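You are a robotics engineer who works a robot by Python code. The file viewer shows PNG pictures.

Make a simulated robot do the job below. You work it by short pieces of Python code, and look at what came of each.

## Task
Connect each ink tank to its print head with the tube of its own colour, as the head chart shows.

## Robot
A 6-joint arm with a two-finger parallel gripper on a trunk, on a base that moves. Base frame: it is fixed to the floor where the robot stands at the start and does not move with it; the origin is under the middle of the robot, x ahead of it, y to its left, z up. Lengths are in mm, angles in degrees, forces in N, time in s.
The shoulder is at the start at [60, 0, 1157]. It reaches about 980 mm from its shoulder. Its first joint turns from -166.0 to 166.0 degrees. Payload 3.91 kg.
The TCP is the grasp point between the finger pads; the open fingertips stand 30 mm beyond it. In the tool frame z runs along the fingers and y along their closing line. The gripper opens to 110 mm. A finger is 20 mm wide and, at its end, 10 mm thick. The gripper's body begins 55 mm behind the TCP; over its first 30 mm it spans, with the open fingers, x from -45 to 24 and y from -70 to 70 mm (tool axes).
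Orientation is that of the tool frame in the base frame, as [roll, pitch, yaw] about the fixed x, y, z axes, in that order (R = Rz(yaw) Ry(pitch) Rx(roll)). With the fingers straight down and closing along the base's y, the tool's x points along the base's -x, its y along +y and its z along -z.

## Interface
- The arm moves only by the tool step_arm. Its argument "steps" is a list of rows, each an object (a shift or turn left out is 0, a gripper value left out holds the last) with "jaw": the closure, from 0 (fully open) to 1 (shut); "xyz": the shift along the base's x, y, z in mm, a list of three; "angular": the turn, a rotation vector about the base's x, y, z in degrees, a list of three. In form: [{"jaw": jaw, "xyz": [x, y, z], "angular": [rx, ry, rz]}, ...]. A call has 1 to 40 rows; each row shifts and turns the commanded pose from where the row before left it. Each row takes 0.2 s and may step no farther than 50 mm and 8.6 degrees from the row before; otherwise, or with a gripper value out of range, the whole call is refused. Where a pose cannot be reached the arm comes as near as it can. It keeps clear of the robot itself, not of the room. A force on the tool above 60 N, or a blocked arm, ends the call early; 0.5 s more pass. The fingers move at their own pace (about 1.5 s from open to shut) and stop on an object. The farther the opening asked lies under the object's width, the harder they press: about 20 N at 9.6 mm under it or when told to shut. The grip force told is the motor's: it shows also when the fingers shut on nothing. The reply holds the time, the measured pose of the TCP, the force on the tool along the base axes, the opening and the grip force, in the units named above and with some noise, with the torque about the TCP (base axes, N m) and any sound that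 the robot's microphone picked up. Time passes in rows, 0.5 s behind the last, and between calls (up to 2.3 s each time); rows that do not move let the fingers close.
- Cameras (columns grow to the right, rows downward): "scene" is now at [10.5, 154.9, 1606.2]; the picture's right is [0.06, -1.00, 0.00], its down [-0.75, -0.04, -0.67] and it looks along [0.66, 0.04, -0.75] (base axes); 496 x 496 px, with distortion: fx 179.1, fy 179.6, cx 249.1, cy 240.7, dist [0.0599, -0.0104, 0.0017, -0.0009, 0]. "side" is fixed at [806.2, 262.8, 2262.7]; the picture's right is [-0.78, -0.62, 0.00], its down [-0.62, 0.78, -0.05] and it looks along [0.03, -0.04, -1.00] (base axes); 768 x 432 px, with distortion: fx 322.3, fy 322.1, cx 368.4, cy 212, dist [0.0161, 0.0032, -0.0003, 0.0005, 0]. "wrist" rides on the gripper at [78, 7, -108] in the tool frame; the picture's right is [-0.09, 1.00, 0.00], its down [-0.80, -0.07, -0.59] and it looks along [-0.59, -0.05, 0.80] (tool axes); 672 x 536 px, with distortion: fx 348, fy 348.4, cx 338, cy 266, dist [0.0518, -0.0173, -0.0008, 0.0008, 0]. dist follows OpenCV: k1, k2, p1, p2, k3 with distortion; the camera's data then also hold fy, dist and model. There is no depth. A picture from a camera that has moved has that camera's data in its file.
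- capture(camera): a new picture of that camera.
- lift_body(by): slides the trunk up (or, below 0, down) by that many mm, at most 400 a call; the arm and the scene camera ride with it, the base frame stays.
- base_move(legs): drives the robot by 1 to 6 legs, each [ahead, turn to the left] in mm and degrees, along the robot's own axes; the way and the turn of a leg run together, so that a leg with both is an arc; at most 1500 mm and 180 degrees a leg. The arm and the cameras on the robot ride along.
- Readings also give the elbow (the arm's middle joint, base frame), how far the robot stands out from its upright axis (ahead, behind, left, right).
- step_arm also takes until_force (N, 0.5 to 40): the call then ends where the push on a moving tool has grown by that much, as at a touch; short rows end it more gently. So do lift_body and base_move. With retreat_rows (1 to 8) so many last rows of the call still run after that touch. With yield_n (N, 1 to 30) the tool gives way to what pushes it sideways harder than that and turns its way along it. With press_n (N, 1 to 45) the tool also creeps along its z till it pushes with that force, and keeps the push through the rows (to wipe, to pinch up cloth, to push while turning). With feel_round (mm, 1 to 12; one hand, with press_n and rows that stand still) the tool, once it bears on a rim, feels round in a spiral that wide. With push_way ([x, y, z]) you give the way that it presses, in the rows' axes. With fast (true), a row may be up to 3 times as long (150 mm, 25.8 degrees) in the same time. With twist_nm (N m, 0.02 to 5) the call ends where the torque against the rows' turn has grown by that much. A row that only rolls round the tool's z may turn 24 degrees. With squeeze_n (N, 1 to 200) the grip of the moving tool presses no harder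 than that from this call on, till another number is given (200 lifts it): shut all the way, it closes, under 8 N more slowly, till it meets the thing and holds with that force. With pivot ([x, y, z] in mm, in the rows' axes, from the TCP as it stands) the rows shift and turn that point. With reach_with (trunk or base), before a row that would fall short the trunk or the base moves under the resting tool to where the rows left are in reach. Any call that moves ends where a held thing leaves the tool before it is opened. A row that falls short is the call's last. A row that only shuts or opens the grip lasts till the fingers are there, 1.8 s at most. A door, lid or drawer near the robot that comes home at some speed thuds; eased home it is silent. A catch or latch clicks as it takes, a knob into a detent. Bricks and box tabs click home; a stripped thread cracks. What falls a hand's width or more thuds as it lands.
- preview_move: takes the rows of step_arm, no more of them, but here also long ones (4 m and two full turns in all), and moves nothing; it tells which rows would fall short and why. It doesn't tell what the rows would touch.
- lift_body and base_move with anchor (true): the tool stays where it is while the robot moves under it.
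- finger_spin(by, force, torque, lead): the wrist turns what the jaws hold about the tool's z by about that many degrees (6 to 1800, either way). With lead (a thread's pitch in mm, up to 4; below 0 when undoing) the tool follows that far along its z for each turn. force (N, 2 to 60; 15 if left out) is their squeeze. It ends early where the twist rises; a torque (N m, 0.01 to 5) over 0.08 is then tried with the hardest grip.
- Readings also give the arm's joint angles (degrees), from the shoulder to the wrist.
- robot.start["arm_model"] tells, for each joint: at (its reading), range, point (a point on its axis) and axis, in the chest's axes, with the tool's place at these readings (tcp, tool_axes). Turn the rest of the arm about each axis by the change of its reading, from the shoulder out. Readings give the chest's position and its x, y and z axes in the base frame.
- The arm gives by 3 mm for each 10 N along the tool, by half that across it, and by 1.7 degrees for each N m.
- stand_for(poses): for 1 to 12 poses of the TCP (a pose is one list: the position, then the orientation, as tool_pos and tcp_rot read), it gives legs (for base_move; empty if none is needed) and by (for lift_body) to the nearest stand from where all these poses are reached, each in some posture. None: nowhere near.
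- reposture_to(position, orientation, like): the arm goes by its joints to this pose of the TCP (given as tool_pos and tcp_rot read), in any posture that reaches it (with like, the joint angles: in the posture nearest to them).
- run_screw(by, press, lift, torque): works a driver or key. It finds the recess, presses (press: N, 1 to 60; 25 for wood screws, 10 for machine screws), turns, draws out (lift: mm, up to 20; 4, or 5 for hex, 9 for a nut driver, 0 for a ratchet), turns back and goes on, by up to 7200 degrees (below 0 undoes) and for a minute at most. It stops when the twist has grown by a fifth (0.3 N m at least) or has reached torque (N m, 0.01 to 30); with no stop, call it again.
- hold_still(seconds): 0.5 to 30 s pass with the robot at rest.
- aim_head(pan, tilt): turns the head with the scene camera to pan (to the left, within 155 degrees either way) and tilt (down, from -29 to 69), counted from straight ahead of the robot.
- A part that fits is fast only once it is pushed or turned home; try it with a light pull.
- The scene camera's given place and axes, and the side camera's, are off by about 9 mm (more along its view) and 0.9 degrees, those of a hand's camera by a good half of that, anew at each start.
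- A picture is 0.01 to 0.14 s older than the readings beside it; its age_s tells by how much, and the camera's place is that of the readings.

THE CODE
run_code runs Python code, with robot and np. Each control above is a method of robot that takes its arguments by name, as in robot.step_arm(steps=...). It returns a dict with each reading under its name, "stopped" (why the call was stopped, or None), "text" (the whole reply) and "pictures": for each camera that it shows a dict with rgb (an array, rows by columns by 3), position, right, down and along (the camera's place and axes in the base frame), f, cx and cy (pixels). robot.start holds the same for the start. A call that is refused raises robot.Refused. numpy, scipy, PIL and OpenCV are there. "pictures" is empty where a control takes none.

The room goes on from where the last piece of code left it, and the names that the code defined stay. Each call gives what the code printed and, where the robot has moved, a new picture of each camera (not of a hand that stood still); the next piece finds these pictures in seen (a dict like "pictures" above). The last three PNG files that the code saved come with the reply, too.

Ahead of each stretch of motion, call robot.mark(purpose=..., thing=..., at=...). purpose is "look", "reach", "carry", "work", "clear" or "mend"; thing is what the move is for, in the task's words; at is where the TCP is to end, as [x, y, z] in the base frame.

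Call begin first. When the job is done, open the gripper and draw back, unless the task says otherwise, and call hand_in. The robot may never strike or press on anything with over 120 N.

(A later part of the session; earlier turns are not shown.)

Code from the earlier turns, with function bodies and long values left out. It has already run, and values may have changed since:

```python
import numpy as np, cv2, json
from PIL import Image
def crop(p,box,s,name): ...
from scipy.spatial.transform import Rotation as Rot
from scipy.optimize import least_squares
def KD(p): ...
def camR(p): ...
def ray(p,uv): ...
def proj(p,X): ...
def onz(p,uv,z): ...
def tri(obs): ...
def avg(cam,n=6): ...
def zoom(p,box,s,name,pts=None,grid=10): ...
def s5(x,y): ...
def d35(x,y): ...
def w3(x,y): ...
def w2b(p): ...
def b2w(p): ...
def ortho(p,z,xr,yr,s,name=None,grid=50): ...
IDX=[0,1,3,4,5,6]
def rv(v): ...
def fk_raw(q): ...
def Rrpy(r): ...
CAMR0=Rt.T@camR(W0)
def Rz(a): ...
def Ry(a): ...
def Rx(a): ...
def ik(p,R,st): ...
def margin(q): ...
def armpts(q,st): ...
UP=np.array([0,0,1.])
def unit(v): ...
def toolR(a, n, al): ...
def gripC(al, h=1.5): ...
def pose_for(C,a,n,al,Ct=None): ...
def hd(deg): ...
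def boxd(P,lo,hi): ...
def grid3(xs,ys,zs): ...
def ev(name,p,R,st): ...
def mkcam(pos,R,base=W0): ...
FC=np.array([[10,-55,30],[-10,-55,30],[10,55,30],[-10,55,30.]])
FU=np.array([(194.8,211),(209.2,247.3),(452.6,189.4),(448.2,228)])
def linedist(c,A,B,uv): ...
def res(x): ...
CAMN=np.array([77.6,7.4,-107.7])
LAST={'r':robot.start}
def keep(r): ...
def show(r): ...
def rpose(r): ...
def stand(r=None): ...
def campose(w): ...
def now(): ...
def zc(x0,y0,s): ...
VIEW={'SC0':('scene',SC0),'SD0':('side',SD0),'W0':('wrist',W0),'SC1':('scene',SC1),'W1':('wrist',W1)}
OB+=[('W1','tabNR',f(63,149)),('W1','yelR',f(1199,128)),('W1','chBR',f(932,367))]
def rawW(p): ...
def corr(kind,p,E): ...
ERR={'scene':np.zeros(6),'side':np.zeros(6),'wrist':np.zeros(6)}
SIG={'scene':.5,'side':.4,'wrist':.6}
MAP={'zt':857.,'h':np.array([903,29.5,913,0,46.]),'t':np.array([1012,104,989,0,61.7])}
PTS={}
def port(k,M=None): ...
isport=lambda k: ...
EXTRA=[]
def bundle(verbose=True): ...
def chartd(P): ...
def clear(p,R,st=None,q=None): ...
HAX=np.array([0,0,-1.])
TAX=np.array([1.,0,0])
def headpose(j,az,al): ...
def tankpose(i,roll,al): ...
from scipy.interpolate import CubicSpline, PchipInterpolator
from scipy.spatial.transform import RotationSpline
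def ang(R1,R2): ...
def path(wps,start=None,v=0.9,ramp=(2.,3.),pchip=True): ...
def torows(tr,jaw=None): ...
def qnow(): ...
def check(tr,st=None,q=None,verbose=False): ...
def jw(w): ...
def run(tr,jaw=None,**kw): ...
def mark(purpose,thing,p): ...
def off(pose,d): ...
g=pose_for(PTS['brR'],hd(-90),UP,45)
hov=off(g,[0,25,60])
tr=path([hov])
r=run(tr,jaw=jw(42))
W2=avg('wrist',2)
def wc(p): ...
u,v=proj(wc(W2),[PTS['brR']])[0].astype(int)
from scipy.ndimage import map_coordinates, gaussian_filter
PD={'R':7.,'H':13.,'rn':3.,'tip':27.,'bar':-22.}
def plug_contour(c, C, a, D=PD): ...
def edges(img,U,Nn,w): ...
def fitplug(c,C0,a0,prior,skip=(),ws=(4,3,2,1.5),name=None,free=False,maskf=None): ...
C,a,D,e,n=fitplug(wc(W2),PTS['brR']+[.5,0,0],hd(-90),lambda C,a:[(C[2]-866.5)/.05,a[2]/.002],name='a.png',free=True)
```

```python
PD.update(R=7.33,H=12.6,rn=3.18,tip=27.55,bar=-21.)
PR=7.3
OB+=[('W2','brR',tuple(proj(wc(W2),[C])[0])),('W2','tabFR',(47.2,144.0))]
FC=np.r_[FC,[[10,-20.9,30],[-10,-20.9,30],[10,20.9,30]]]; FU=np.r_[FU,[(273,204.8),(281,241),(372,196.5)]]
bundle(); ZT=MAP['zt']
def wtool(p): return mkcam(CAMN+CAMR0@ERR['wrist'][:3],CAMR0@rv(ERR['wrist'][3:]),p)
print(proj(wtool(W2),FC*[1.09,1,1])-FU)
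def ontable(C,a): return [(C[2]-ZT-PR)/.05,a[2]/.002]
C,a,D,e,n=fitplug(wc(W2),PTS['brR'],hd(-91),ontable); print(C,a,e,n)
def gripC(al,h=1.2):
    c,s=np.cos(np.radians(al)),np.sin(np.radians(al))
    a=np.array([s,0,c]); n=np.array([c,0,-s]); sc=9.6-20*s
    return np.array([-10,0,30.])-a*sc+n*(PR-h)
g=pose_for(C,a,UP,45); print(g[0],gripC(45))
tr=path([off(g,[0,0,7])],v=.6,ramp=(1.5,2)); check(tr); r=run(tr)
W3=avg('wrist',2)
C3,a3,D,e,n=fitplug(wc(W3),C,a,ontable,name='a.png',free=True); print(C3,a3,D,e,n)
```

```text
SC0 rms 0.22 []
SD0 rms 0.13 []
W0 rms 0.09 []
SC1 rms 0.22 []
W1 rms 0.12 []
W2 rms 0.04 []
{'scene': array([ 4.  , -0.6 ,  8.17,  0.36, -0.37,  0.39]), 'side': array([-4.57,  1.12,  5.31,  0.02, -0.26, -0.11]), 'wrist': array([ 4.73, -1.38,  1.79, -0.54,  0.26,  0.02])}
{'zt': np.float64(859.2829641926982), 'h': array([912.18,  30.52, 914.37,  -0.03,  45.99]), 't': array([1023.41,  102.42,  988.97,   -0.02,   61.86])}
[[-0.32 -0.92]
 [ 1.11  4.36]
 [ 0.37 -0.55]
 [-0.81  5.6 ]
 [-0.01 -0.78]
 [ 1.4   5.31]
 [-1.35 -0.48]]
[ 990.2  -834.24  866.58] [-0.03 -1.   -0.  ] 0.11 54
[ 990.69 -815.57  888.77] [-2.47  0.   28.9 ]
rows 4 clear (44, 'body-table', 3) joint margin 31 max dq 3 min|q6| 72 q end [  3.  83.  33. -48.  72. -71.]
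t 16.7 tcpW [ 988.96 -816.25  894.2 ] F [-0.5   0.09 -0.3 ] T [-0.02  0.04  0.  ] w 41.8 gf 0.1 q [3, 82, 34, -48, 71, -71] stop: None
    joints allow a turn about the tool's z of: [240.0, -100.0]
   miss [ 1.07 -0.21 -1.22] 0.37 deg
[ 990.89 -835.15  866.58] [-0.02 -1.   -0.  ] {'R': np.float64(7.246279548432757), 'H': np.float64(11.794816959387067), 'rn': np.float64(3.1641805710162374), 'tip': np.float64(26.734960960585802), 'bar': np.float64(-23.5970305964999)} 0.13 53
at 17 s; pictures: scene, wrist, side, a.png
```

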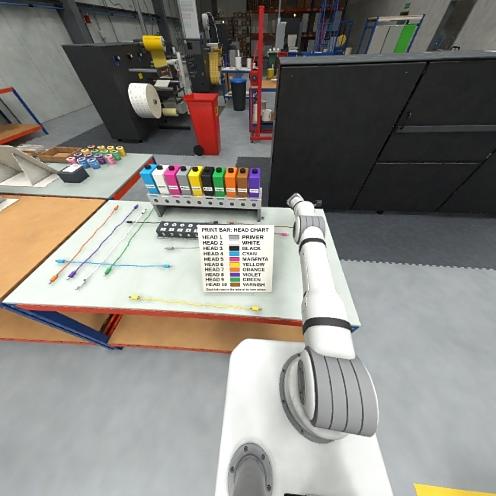

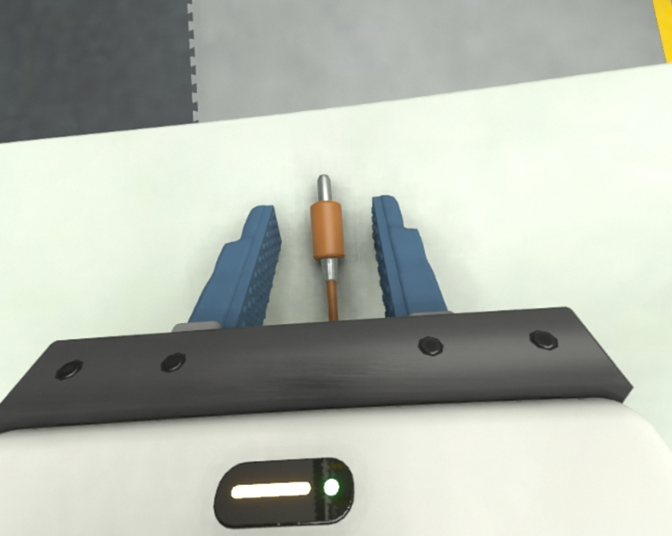

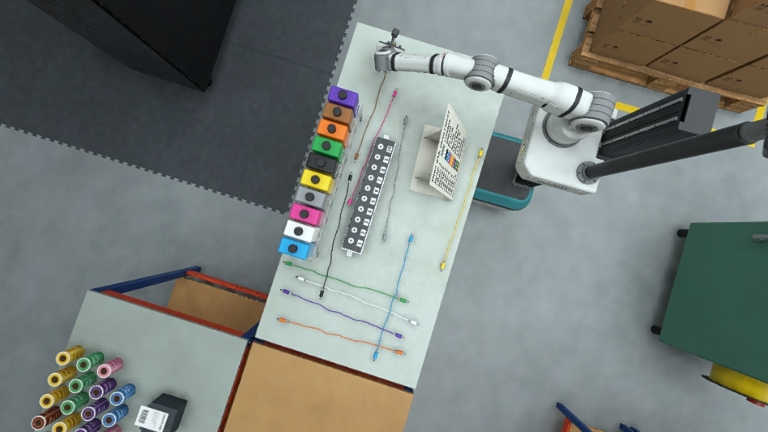

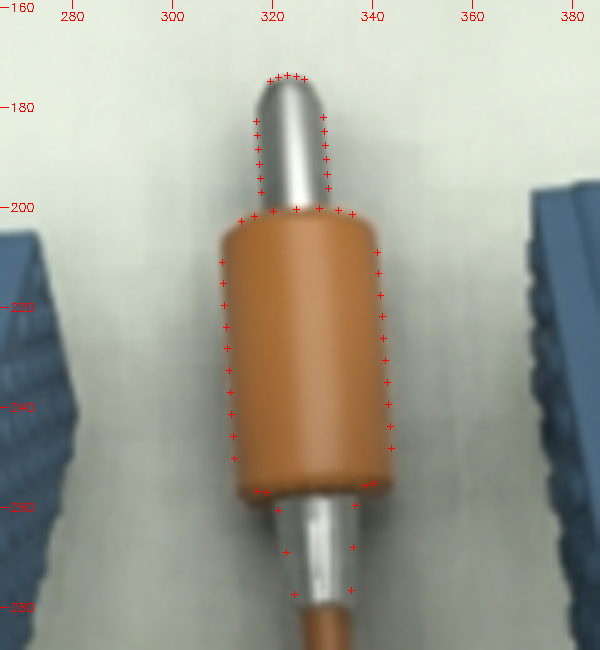

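```python
FC[:,0]*=0.91/1.09
VIEW['W3']=('wrist',W3)
C3,a3,D,e,n=fitplug(wc(W3),C,a,ontable,skip=('back','barb')); 
OB.append(('W3','brR',tuple(proj(wc(W3),[C3])[0])))
bundle(); ZT=MAP['zt']; print(proj(wtool(W2),FC*[1.09,1,1])-FU)
C,a,D,e,n=fitplug(wc(W3),C,a,ontable,skip=('back','barb')); print(C,a,e)
g=pose_for(C,a,UP,45); p,R=now(); print(g[0]-p, ang(R,g[1]))
d=g[0]-p
rows=[{'xyz':w2b([d[0]/2,d[1]/2,-2]).tolist()}]*2+[{'xyz':[0,0,-1]}]*8
r=keep(robot.step_arm(steps=rows,until_force=2.5)); show(r)
p,R=now(); print(p,'corner z',[(p+R@[-10,y,30])[2] for y in(-21,21,-31,31)],ZT)
```

```text
SC0 rms 0.22 []
SD0 rms 0.13 []
W0 rms 0.15 []
SC1 rms 0.22 []
W1 rms 0.18 []
W2 rms 0.42 []
W3 rms 0.38 []
{'scene': array([ 4.1 , -0.84,  9.53,  0.34, -0.37,  0.38]), 'side': array([-5.91,  0.49,  6.96, -0.  , -0.21, -0.12]), 'wrist': array([ 4.79,  0.09,  2.64, -0.39,  0.26,  0.03])}
{'zt': np.float64(858.8522916110894), 'h': array([912.47,  30.2 , 913.5 ,  -0.03,  45.94]), 't': array([1023.78,  102.19,  988.08,   -0.01,   61.83])}
[[ 0.18  0.1 ]
 [-0.9  -1.08]
 [ 0.34  0.46]
 [ 0.06 -0.34]
 [ 0.35  0.24]
 [ 0.27 -0.25]
 [-1.19  0.53]]
[ 990.95 -833.23  866.15] [-0.02 -1.   -0.  ] 0.14
[-0.46  1.23 -6.22] 0.47224023877214066
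t 18.6 tcpW [ 988.63 -815.16  888.6 ] F [-0.37  0.14  1.  ] T [-0.03  0.04  0.03] w 41.4 gf 0.1 q [3, 83, 34, -48, 71, -71] stop: stopped in row 7: the force on the tool changed by as much as was asked; the commanded pose now lies on the row's line, as far along as the tool got
    joints allow a turn about the tool's z of: [240.0, -100.0]
    stopped in row 7: the force on the tool changed by as much as was asked; the commanded pose now lies on the row's line, as far along as the tool got
[ 991.18 -815.37  889.84] corner z [np.float64(861.4654398182901), np.float64(861.4803074679289), np.float64(861.4618999017094), np.float64(861.4838473845095)] 858.8522916110894
at 19 s; pictures: scene, wrist, side
```

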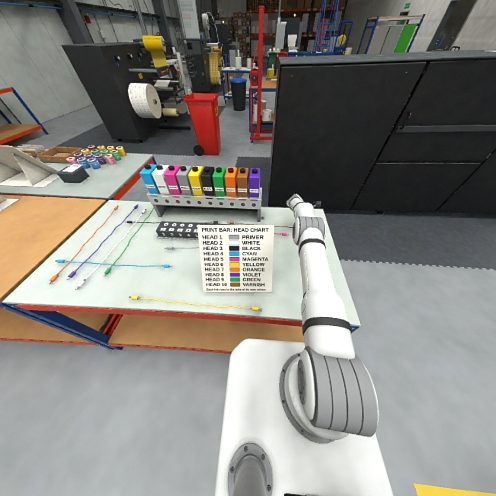

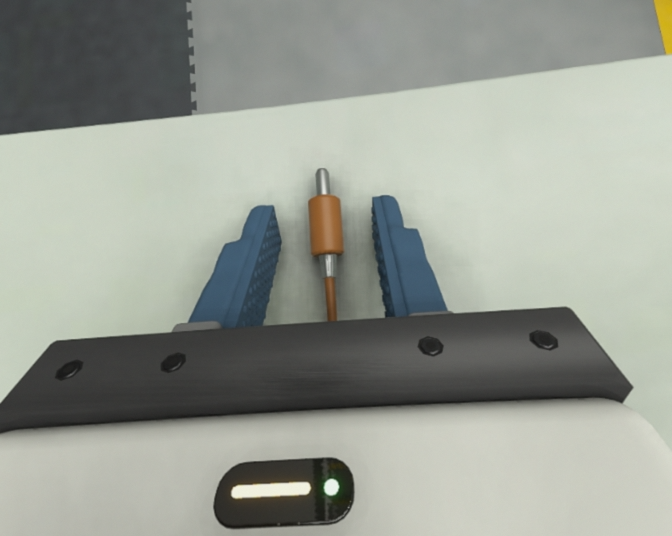

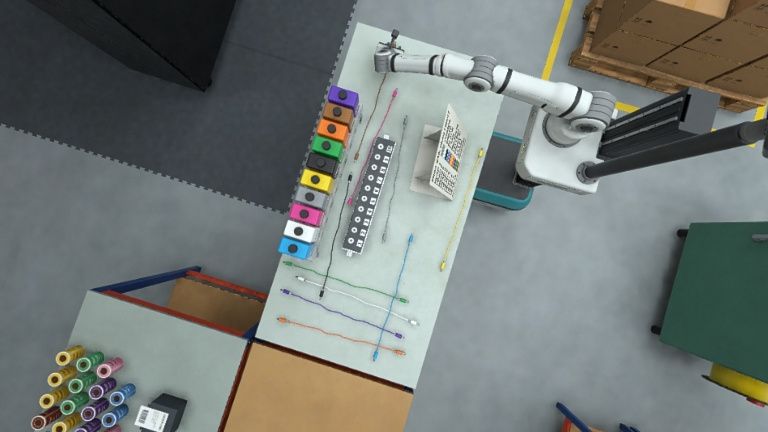

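```python
W4=avg('wrist',2)
C4,a4,D,e,n=fitplug(wc(W4),C,a,ontable,skip=('back','barb')); print(C4,a4,e)
r=keep(robot.step_arm(steps=[{'xyz':[0,0,0.4],'jaw':jw(30)},{'jaw':1.0}])); show(r)
W5=avg('wrist',3); p,R=campose(W5); print(p)
C5,a5,D,e,n=fitplug(wc(W5),C,a,ontable,skip=('back','barb','side'),name='a.png'); print(C5,a5,e,'in tool',(C5-p)@R,a5@R)
zoom(W5,(260,150,400,300),7,'b.png')
```

```text
[ 990.58 -833.89  866.15] [-0.02 -1.    0.  ] 0.12
t 19.6 tcpW [ 989.92 -815.44  889.8 ] F [ 0.1  -0.57  0.2 ] T [-0.02  0.01 -0.01] w 13.0 gf 20.3 q [3, 83, 34, -48, 71, -70] stop: None
    joints allow a turn about the tool's z of: [240.0, -100.0]
[ 991.35 -814.66  890.51]
[ 990.94 -833.01  866.15] [-0.02 -1.   -0.  ] 0.18 in tool [-4.01  0.01 30.24] [ 0.71 -0.    0.7 ]
at 20 s; pictures: scene, wrist, side, a.png, b.png
```

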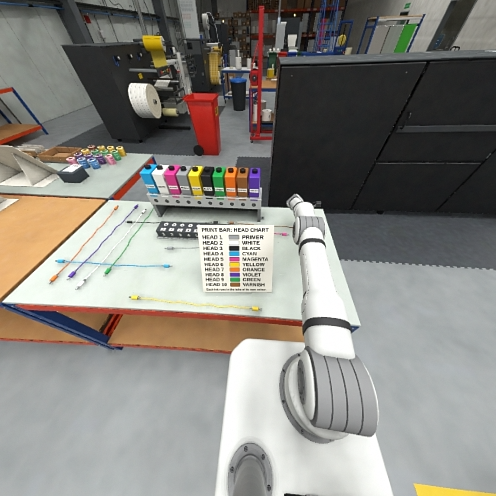

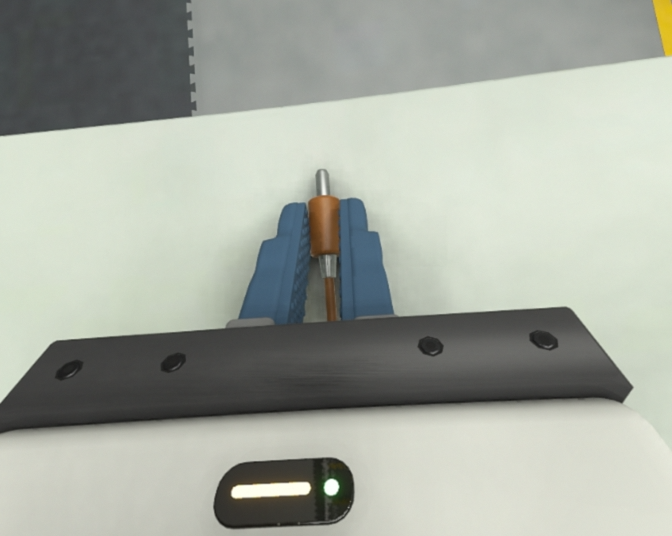

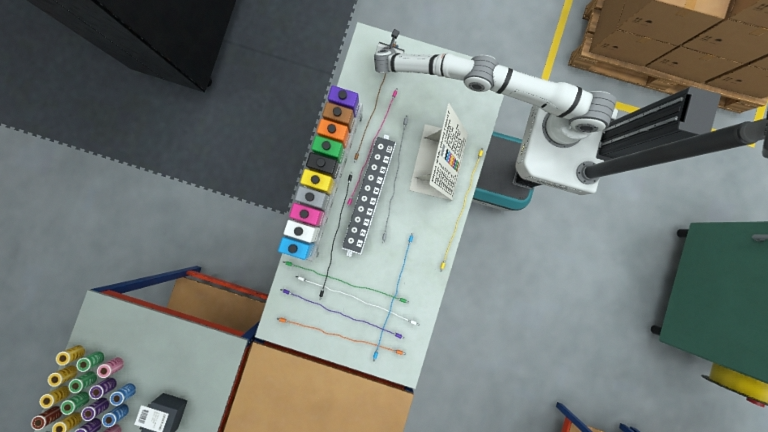

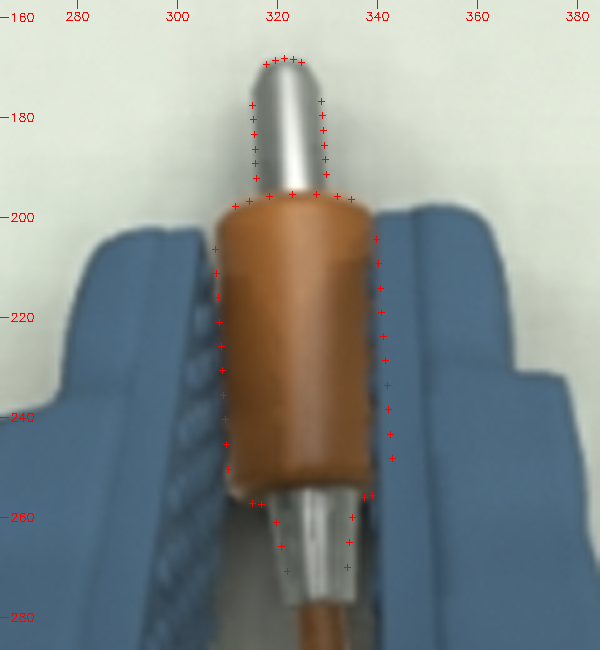

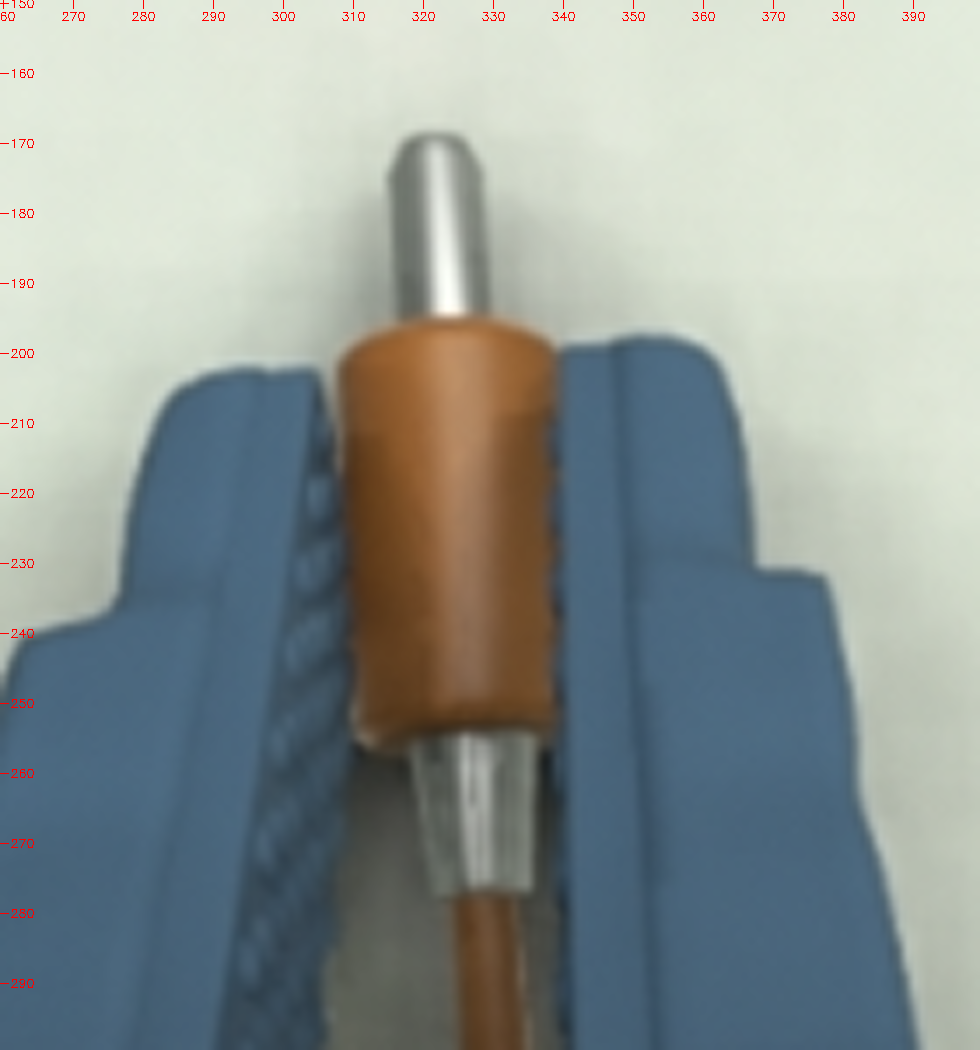

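```python
ZT=860.4; PR=7.
EXTRA.append(lambda E,M,Q:[(M['zt']-860.4)/.4])
PD.update(R=7.15,H=12.3,rn=3.12,tip=27.,bar=-22.5)
bundle()
C5,a5,D,e,n=fitplug(wc(W5),C5,a5,ontable,skip=('back','barb','side')); p,R=campose(W5); CT=(C5-p)@R; AT=a5@R; print(CT,AT,e)
def hold(C,a,n,CT_=None,AT_=None):
    # tool pose that puts the held plug at C, along a, with the hand on side n
    c=CT if CT_ is None else CT_; t=AT if AT_ is None else AT_
    al=np.degrees(np.arctan2(t[0],t[2])); R=toolR(np.array(a,float),np.array(n,float),al)
    return np.array(C,float)-R@c,R
w1=hold([975,-835,960],hd(-90),UP); w2=hold([870,-830,1180],hd(-85),UP); w3=hold([790,-810,1370],hd(-70),UP)
tr=path([w1,w2,w3],v=.8); check(tr)
mark('carry','varnish tube to its tank',tankpose(9,10,45)[0])
r=run(tr)
def look(name='a.png',box=(330,10,530,200),s=5): 
    p=avg('side',3); zoom(p,box,s,name,grid=20); return p
sc=avg('scene',3); zoom(sc,(220,90,400,300),5,'b.png',grid=20); sd=look()
```

```text
SC0 rms 0.22 []
SD0 rms 0.13 []
W0 rms 0.17 []
SC1 rms 0.23 []
W1 rms 0.17 []
W2 rms 0.45 []
W3 rms 0.39 []
{'scene': array([ 4.13, -1.37,  9.22,  0.35, -0.37,  0.39]), 'side': array([-6.32, -0.22,  6.69, -0.03, -0.19, -0.11]), 'wrist': array([ 4.69, -0.05,  2.48, -0.45,  0.29,  0.07])}
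{'zt': np.float64(860.2820317127537), 'h': array([912.41,  30.01, 914.69,  -0.05,  45.91]), 't': array([1023.96,  102.05,  989.  ,   -0.02,   61.82])}
[-3.14  0.08 29.35] [ 0.71 -0.    0.7 ] 0.16
rows 17 clear (47, 'body-table', 0) joint margin 33 max dq 6 min|q6| 68 q end [   2.   12.   85.  -44.   71. -101.]
t 23.5 tcpW [ 783.43 -794.72 1391.1 ] F [ 0.21  1.1  -0.8 ] T [-0.08 -0.01  0.  ] w 12.9 gf 19.9 q [2, 12, 85, -44, 71, -100] stop: None
    joints allow a turn about the tool's z of: [270.0, -70.0]
   miss [ 1.03  0.59 -1.44] 0.65 deg
at 26 s; pictures: scene, wrist, side, b.png, a.png
```

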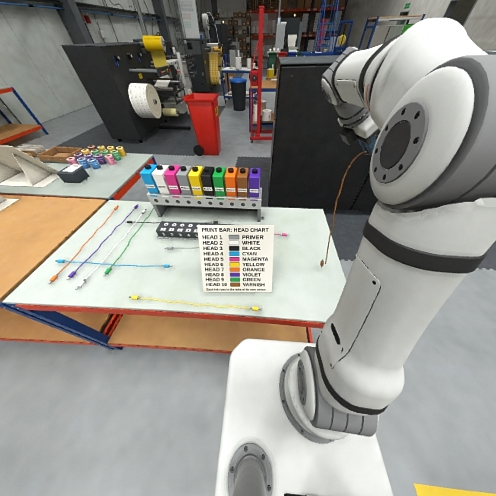

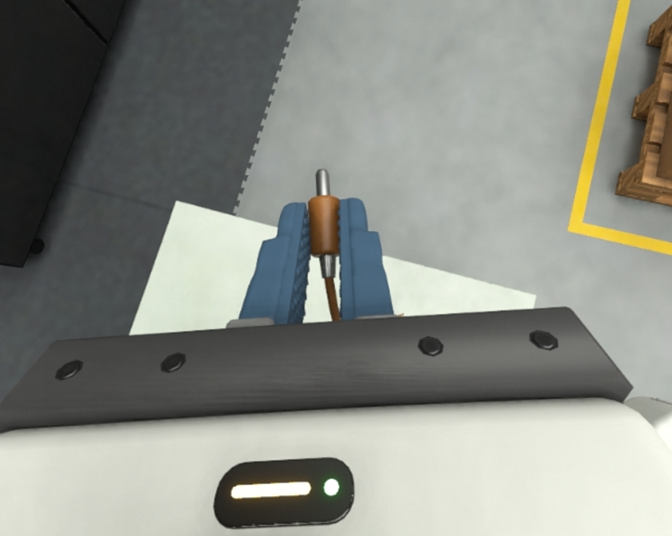

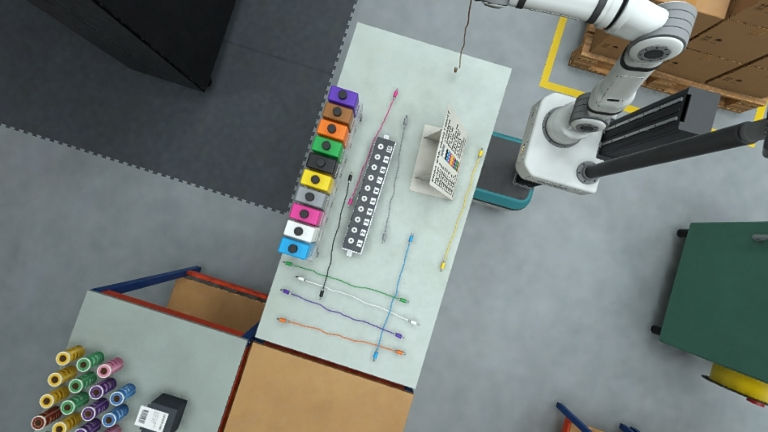

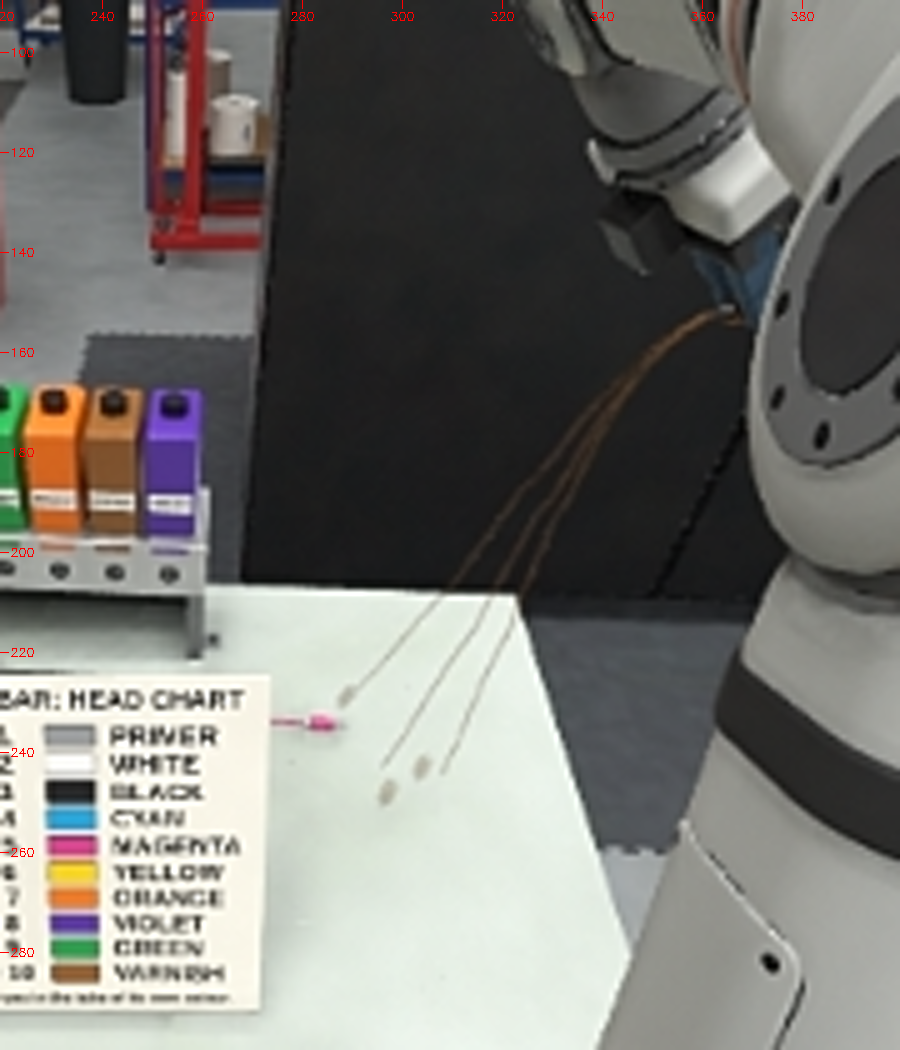

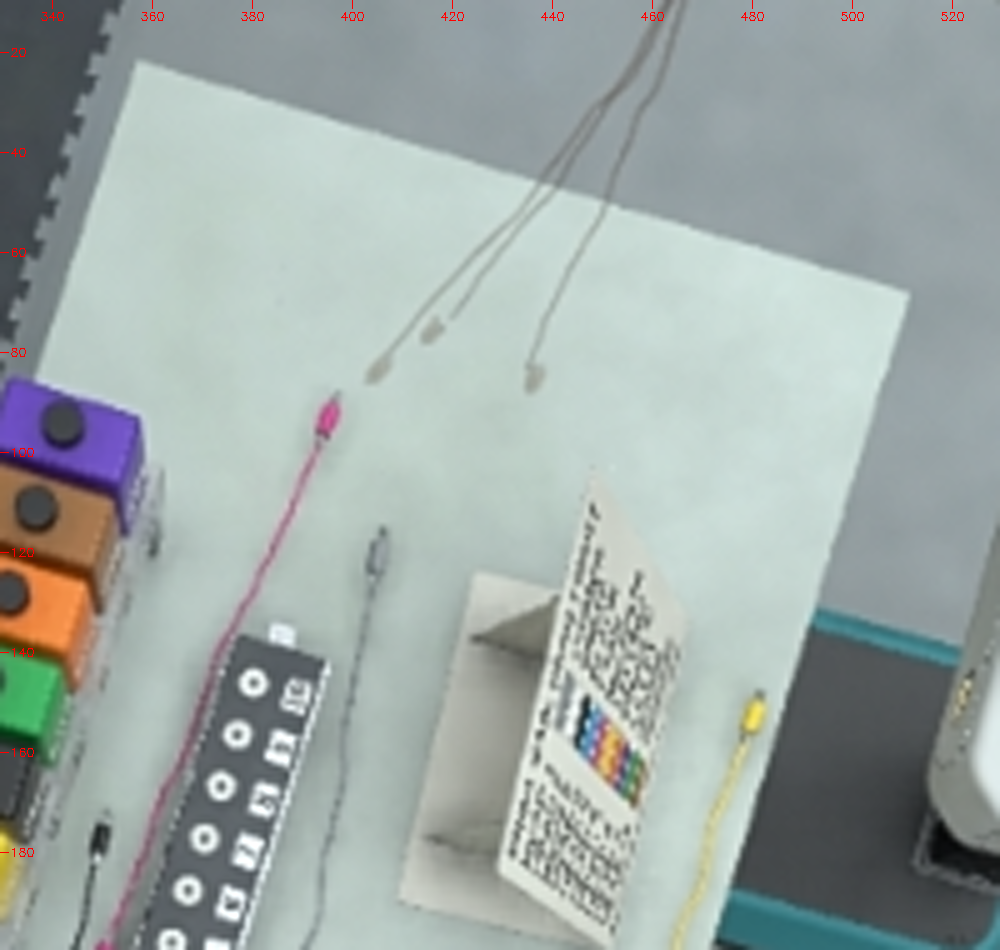

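```python
def nroll(roll): return np.array([0,np.sin(np.radians(roll)),np.cos(np.radians(roll))])
T9=port('t9'); print(T9)
pre=hold(T9+[-27-32,0,4],TAX,nroll(10))
w1=hold([815,-770,1290],hd(-62),UP); w2=hold([880,-610,1160],hd(-35),UP); w3=hold([935,-460,1045],hd(-10),nroll(6))
tr=path([w1,w2,w3,pre],v=.75,ramp=(2,4)); check(tr); print(robot.preview_move(steps=torows(tr))['text'])
ims=[robot.capture(camera='side')['pictures']['side']['rgb'][20:160,370:500] for i in range(6)]
Image.fromarray(np.hstack(ims)).resize((1560,280)).save('a.png')
```

```text
[1023.79 -392.5   989.  ]
rows 19 clear (44, 'wrist-chart', 15) joint margin 45 max dq 4 min|q6| 27 q end [-26.  50.  83. -74.  27. -94.]
every row is in reach
at 32 s; pictures: scene, wrist, side, a.png
```

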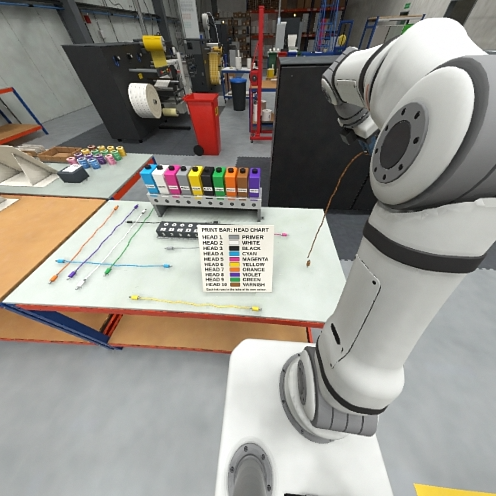

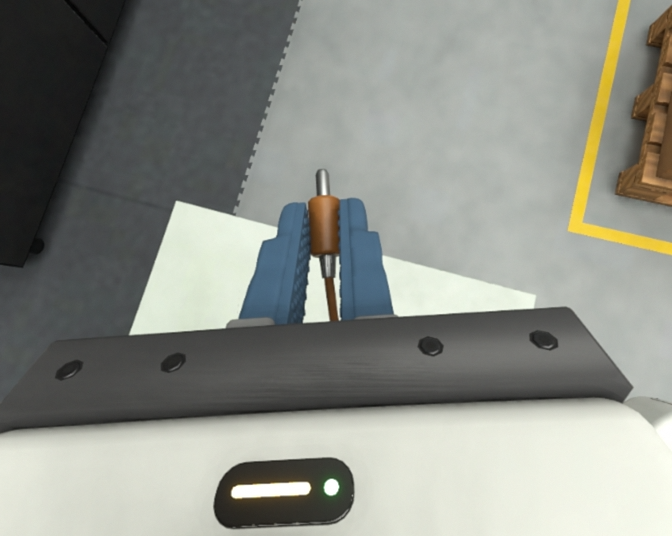

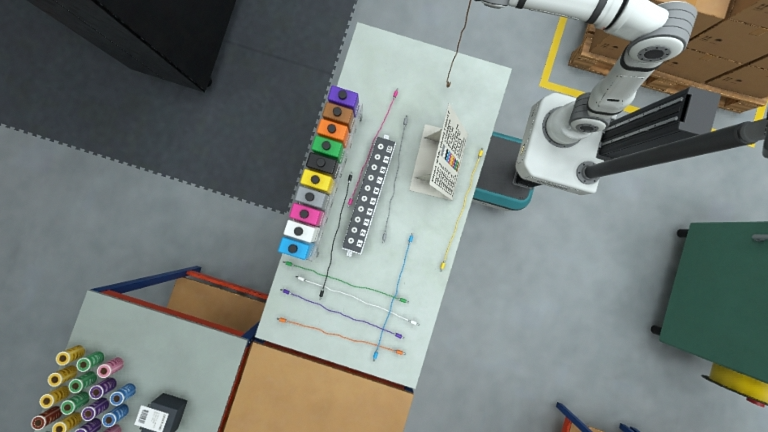

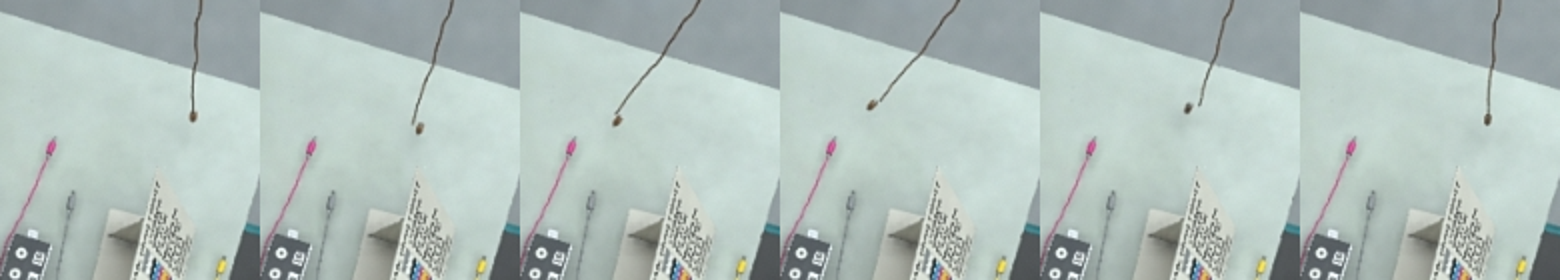

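```python
w1=hold([795,-800,1290],hd(-62),UP); w2=hold([870,-630,1160],hd(-35),UP); w3=hold([935,-460,1045],hd(-10),nroll(6))
tr=path([w1,w2,w3,pre],v=.7,ramp=(4,4)); check(tr)
r=run(tr)
W6=avg('wrist',3); c=wc(W6)
zoom(W6,(140,60,520,320),4,'a.png',pts=proj(c,[port('t%d'%i) for i in range(7,11)]),grid=20); sd=look('b.png')
```

```text
rows 22 clear (44, 'wrist-chart', 18) joint margin 42 max dq 6 min|q6| 27 q end [-26.  50.  83. -74.  27. -94.]
t 39.3 tcpW [ 941.23 -390.2  1017.  ] F [-0.72 -0.47  0.3 ] T [-0.01  0.03  0.01] w 12.9 gf 19.8 q [-26, 49, 84, -74, 26, -94] stop: None
    joints allow a turn about the tool's z of: [260.0, -80.0]
   miss [-2.51  1.02  1.12] 0.37 deg
at 39 s; pictures: scene, wrist, side, a.png, b.png
```

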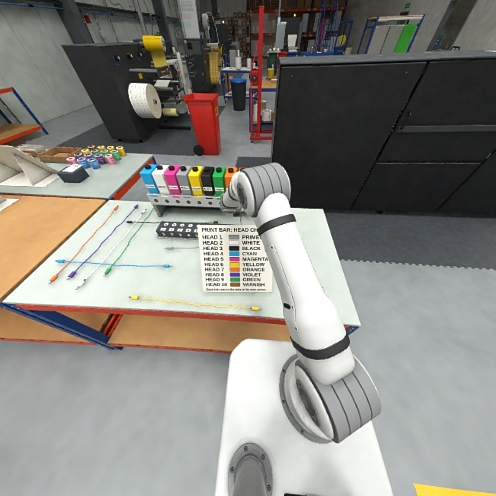

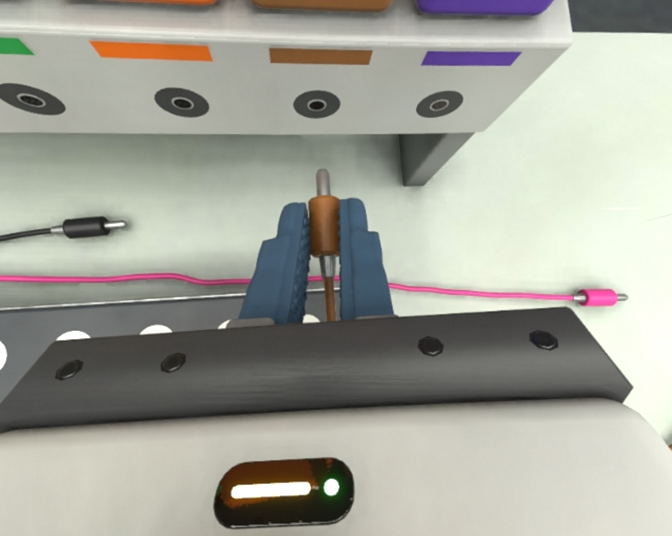

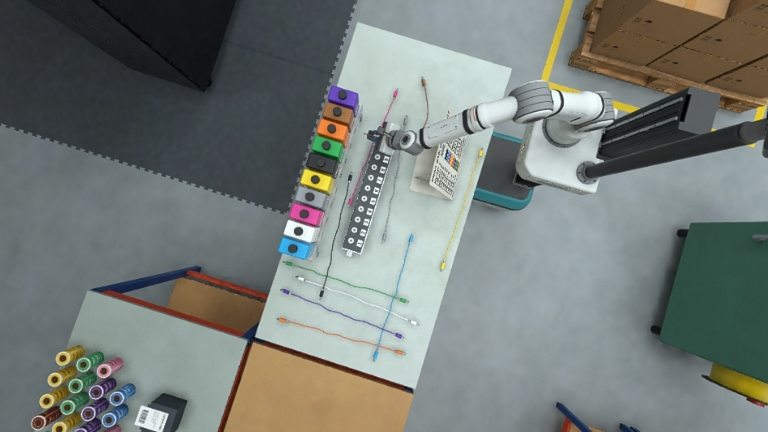

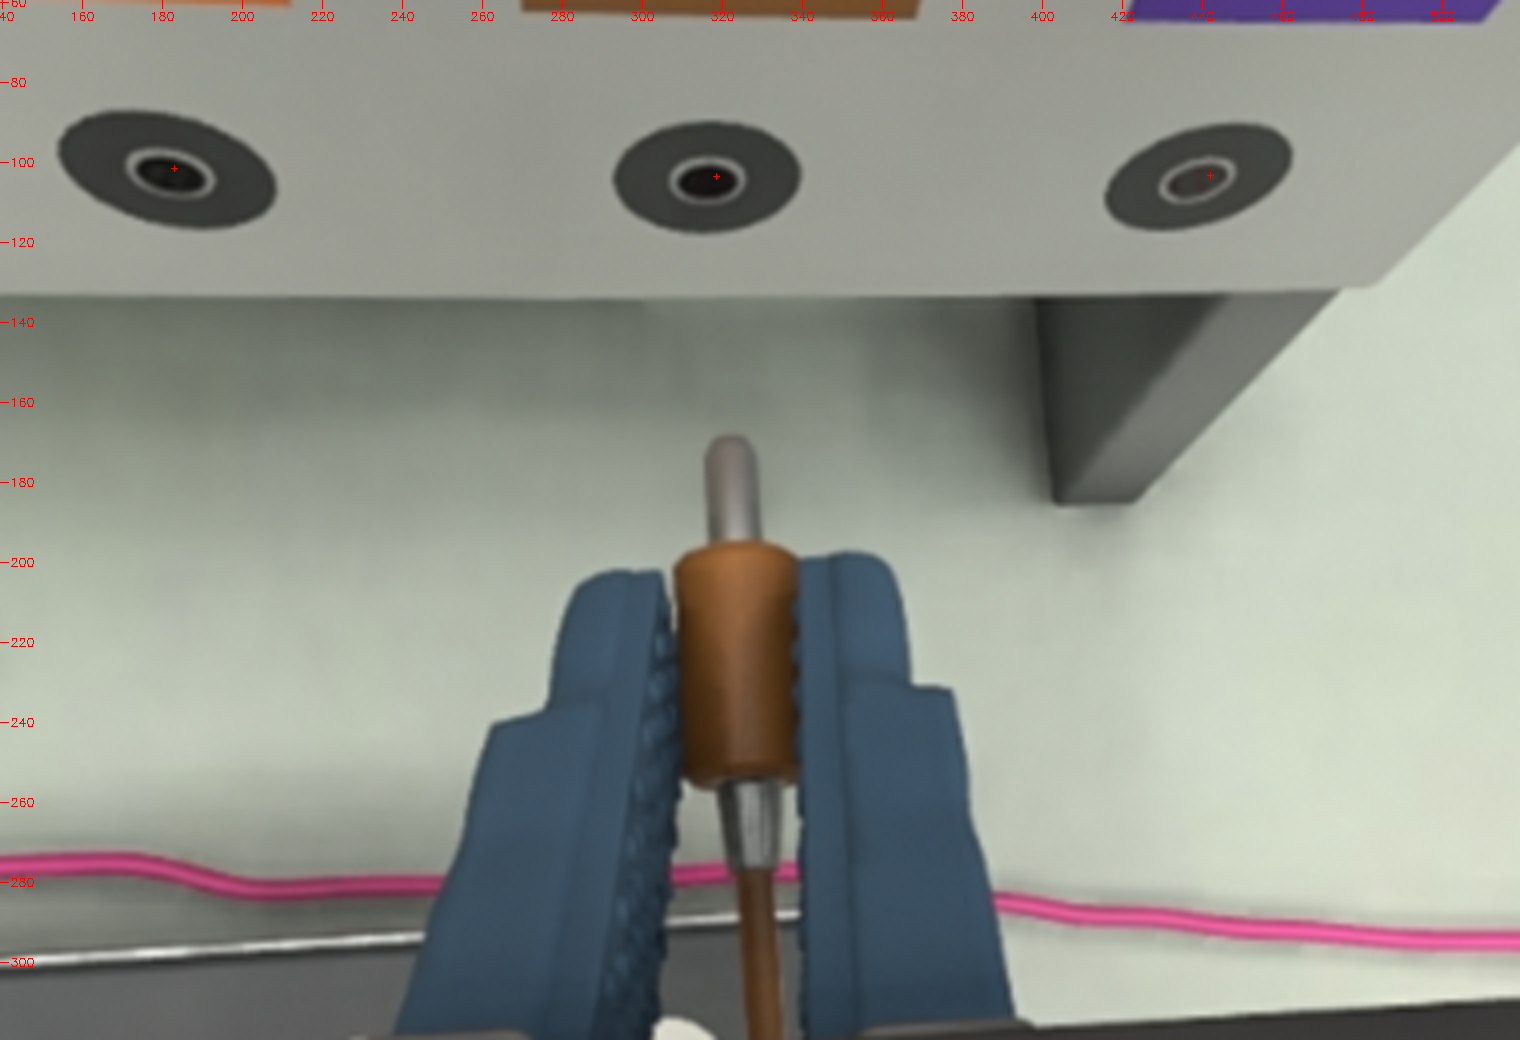

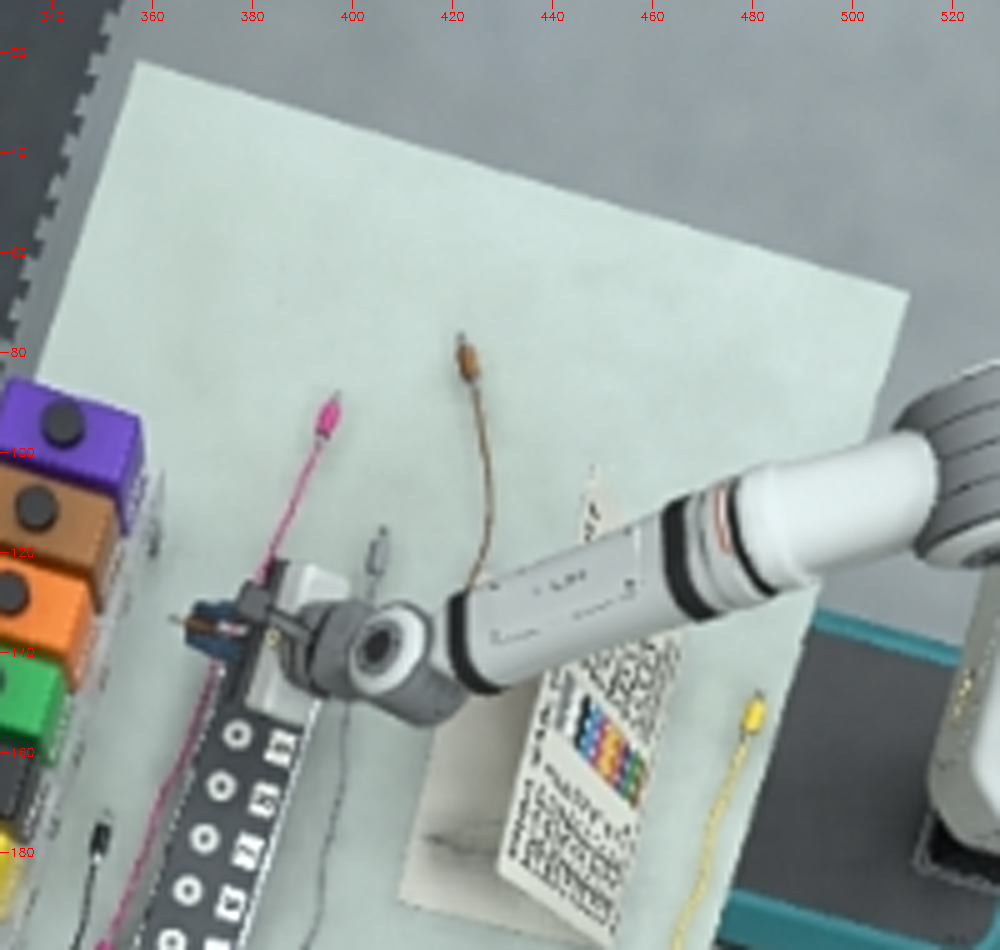

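```python
def fitdisc(c,C0,nrm,r0,ws=(4,2.5,1.5),fixr=False,amask=None):
    img=c['rgb'].astype(float); nrm=unit(nrm); e1=unit(np.cross(nrm,[0,1,0.])); e2=np.cross(nrm,e1)
    t=np.radians(np.arange(0,360,7.5)); N=np.outer(np.cos(t),e1)+np.outer(np.sin(t),e2); x=np.array([0,0,r0],float)
    pts=lambda x:C0+x[0]*e1+x[1]*e2+N*x[2]
    for w in ws:
        U=proj(c,pts(x)); T=np.roll(U,-1,0)-np.roll(U,1,0); Nn=np.c_[T[:,1],-T[:,0]]; Nn/=np.linalg.norm(Nn,axis=1,keepdims=True)
        d,g=edges(img,U,Nn,w); Tg=U+Nn*d[:,None]; ok=(g>8)&(U[:,0]>3)&(U[:,0]<668)&(U[:,1]>3)
        if amask is not None: ok&=amask(U)
        if ok.sum()<12: return None
        def res(x):
            e=((proj(c,pts(x))-Tg)*Nn).sum(1)[ok]/.25
            return np.r_[np.sign(e)*np.sqrt(2*np.log1p(e*e/2)),(x[2]-r0)/(.03 if fixr else 2)]
        x=least_squares(res,x).x
    e=np.abs(((proj(c,pts(x))-Tg)*Nn).sum(1)); C=C0+x[0]*e1+x[1]*e2
    return C,x[2],float(np.mean(e[ok]<.5)),int(ok.sum()),proj(c,pts(x))
VIEW['W6']=('wrist',W6); c=wc(W6); allp=[]
for i in range(7,11):
    o=fitdisc(c,port('t%d'%i),TAX,10.5); print(i,o[:4],o[0]-port('t%d'%i)); allp+=list(o[4][::3])
    OB.append(('W6','t%d'%i,tuple(proj(c,[o[0]])[0])))
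zoom(W6,(0,70,480,140),3,'a.png',pts=allp,grid=20)
for k,a0 in(('bkR',hd(-87)),('mgR',hd(-94))):
    o=fitplug(c,PTS[k],a0,ontable,skip=('barb',)); print(k,o[0]-PTS[k],o[1],o[3:])
    if k=='bkR': OB.append(('W6',k,tuple(proj(c,[o[0]])[0])))
SIG['wrist']=.4
bundle()
for i in range(7,11): print(i,port('t%d'%i),fitdisc(wc(W6),port('t%d'%i),TAX,10.5)[:2])
```

```text
7 (array([1023.83, -268.52,  987.99]), np.float64(11.22957358692281), 1.0, 37) [ 0.    0.35 -1.  ]
8 (array([1023.81, -330.  ,  987.99]), np.float64(11.205318583408136), 1.0, 48) [ 0.    0.68 -1.01]
9 (array([1023.79, -391.49,  987.97]), np.float64(11.209762697819125), 1.0, 48) [ 0.    1.01 -1.02]
10 (array([1023.76, -452.93,  987.98]), np.float64(11.196087037275646), 1.0, 48) [ 0.    1.39 -1.02]
bkR [0.05 1.   0.12] [ 0.06 -1.    0.  ] (0.16, 48)
mgR [-2.03 -1.79  0.12] [-0.06 -1.    0.  ] (0.14, 40)
SC0 rms 0.23 []
SD0 rms 0.14 []
W0 rms 0.10 []
SC1 rms 0.24 []
W1 rms 0.08 []
W2 rms 0.48 []
W3 rms 0.30 []
W6 rms 0.03 []
{'scene': array([ 3.96, -1.94,  9.29,  0.28, -0.38,  0.35]), 'side': array([-7.15,  1.3 ,  6.77,  0.01, -0.15, -0.16]), 'wrist': array([ 4.73,  0.03,  2.38, -0.42,  0.29,  0.01])}
{'zt': np.float64(860.1783398365894), 'h': array([911.94,  30.51, 914.11,  -0.01,  45.91]), 't': array([1023.86,  102.33,  987.49,    0.03,   61.73])}
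7 [1024.08 -268.03  987.49] (array([1024.08, -268.02,  987.48]), np.float64(11.278882457864285))
8 [1024.11 -329.76  987.49] (array([1024.11, -329.76,  987.49]), np.float64(11.2487193857373))
9 [1024.15 -391.48  987.49] (array([1024.15, -391.49,  987.49]), np.float64(11.250891316445703))
10 [1024.19 -453.21  987.49] (array([1024.19, -453.17,  987.51]), np.float64(11.234977991140537))
at 39 s; pictures: a.png
```

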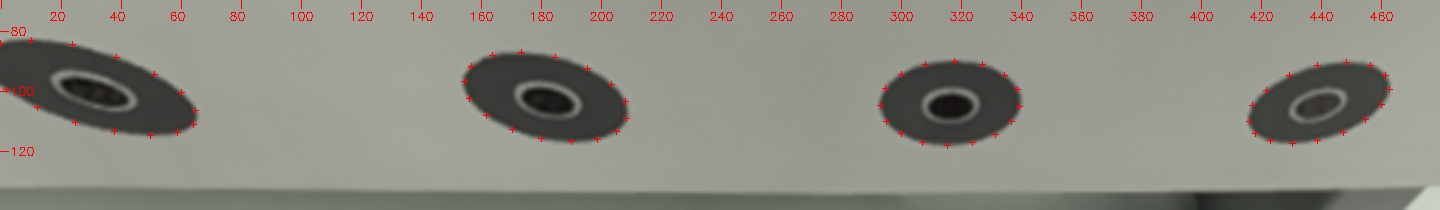

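```python
EXTRA.append(lambda E,M,Q:[(M['t'][4]-62)/.15,(M['h'][4]-46)/.1])
bundle(False); print(MAP)
def inhand(W,name=None,sig=(.3,1.5)):
    c=wtool(W); n0=np.array([AT[2],0,-AT[0]]); C0=CT.copy(); A0=AT.copy()
    pr=lambda C,a:[(C-C0)@n0/sig[0],(a@n0)/np.radians(sig[1]),a[1]/.03]
    C,a,D,e,n=fitplug(c,CT,AT,pr,skip=('side','barb','back'),ws=(3,2,1.5),name=name)
    return C,a,e
print(CT,AT,inhand(W6))
CT,AT,_=inhand(W6)
def tipinfo(pose,k):
    p,R=pose; a=R@AT; tip=p+R@(CT+AT*PD['tip']); ax=TAX if k[0]=='t' else HAX
    return tip-port(k), np.degrees(np.arccos(a@ax))
T9=port('t9')
goal=hold(T9+[-27-5,0,0],TAX,nroll(10))
tr=path([goal],v=.25,ramp=(1.5,2)); r=run(tr)
W7=avg('wrist',3); c=wc(W7); print(inhand(W7)); print(tipinfo(campose(W7),'t9'))
for i in range(7,11):
    o=fitdisc(c,port('t%d'%i),TAX,11.25)
    if o: print(i,o[0]-port('t%d'%i),o[1:4])
zoom(W7,(250,110,400,230),7,'a.png',pts=proj(c,[port('t9')]),grid=20)
```

```text
{'zt': np.float64(860.1316926205981), 'h': array([911.96,  31.07, 913.84,  -0.01,  45.98]), 't': array([1024.03,  103.75,  987.09,    0.05,   61.91])}
[-3.14  0.08 29.35] [ 0.71 -0.    0.7 ] (array([-3.07,  0.16, 29.44]), array([0.71, 0.  , 0.7 ]), 0.14)
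t 40.7 tcpW [ 973.15 -389.44 1007.5 ] F [-0.1  -0.82  0.  ] T [ 0.02 -0.04 -0.01] w 12.9 gf 20.0 q [-25, 53, 77, -69, 26, -100] stop: None
    joints allow a turn about the tool's z of: [270.0, -70.0]
   miss [ 0.27 -2.61  0.47] 0.06 deg
(array([-3.16,  0.01, 29.47]), array([0.66, 0.  , 0.75]), 0.15)
(array([-4.74, -2.67,  0.47]), np.float64(0.17179097125796444))
7 [ 0.   -1.09 -0.11] (np.float64(11.30645649272641), 1.0, 27)
8 [ 0.   -1.39 -0.19] (np.float64(11.370224958104567), 1.0, 48)
9 [ 0.   -1.93 -0.4 ] (np.float64(11.399926836326834), 0.9791666666666666, 48)
10 [ 0.   -2.63 -0.56] (np.float64(11.3895010058177), 1.0, 48)
at 41 s; pictures: scene, wrist, side, a.png
```

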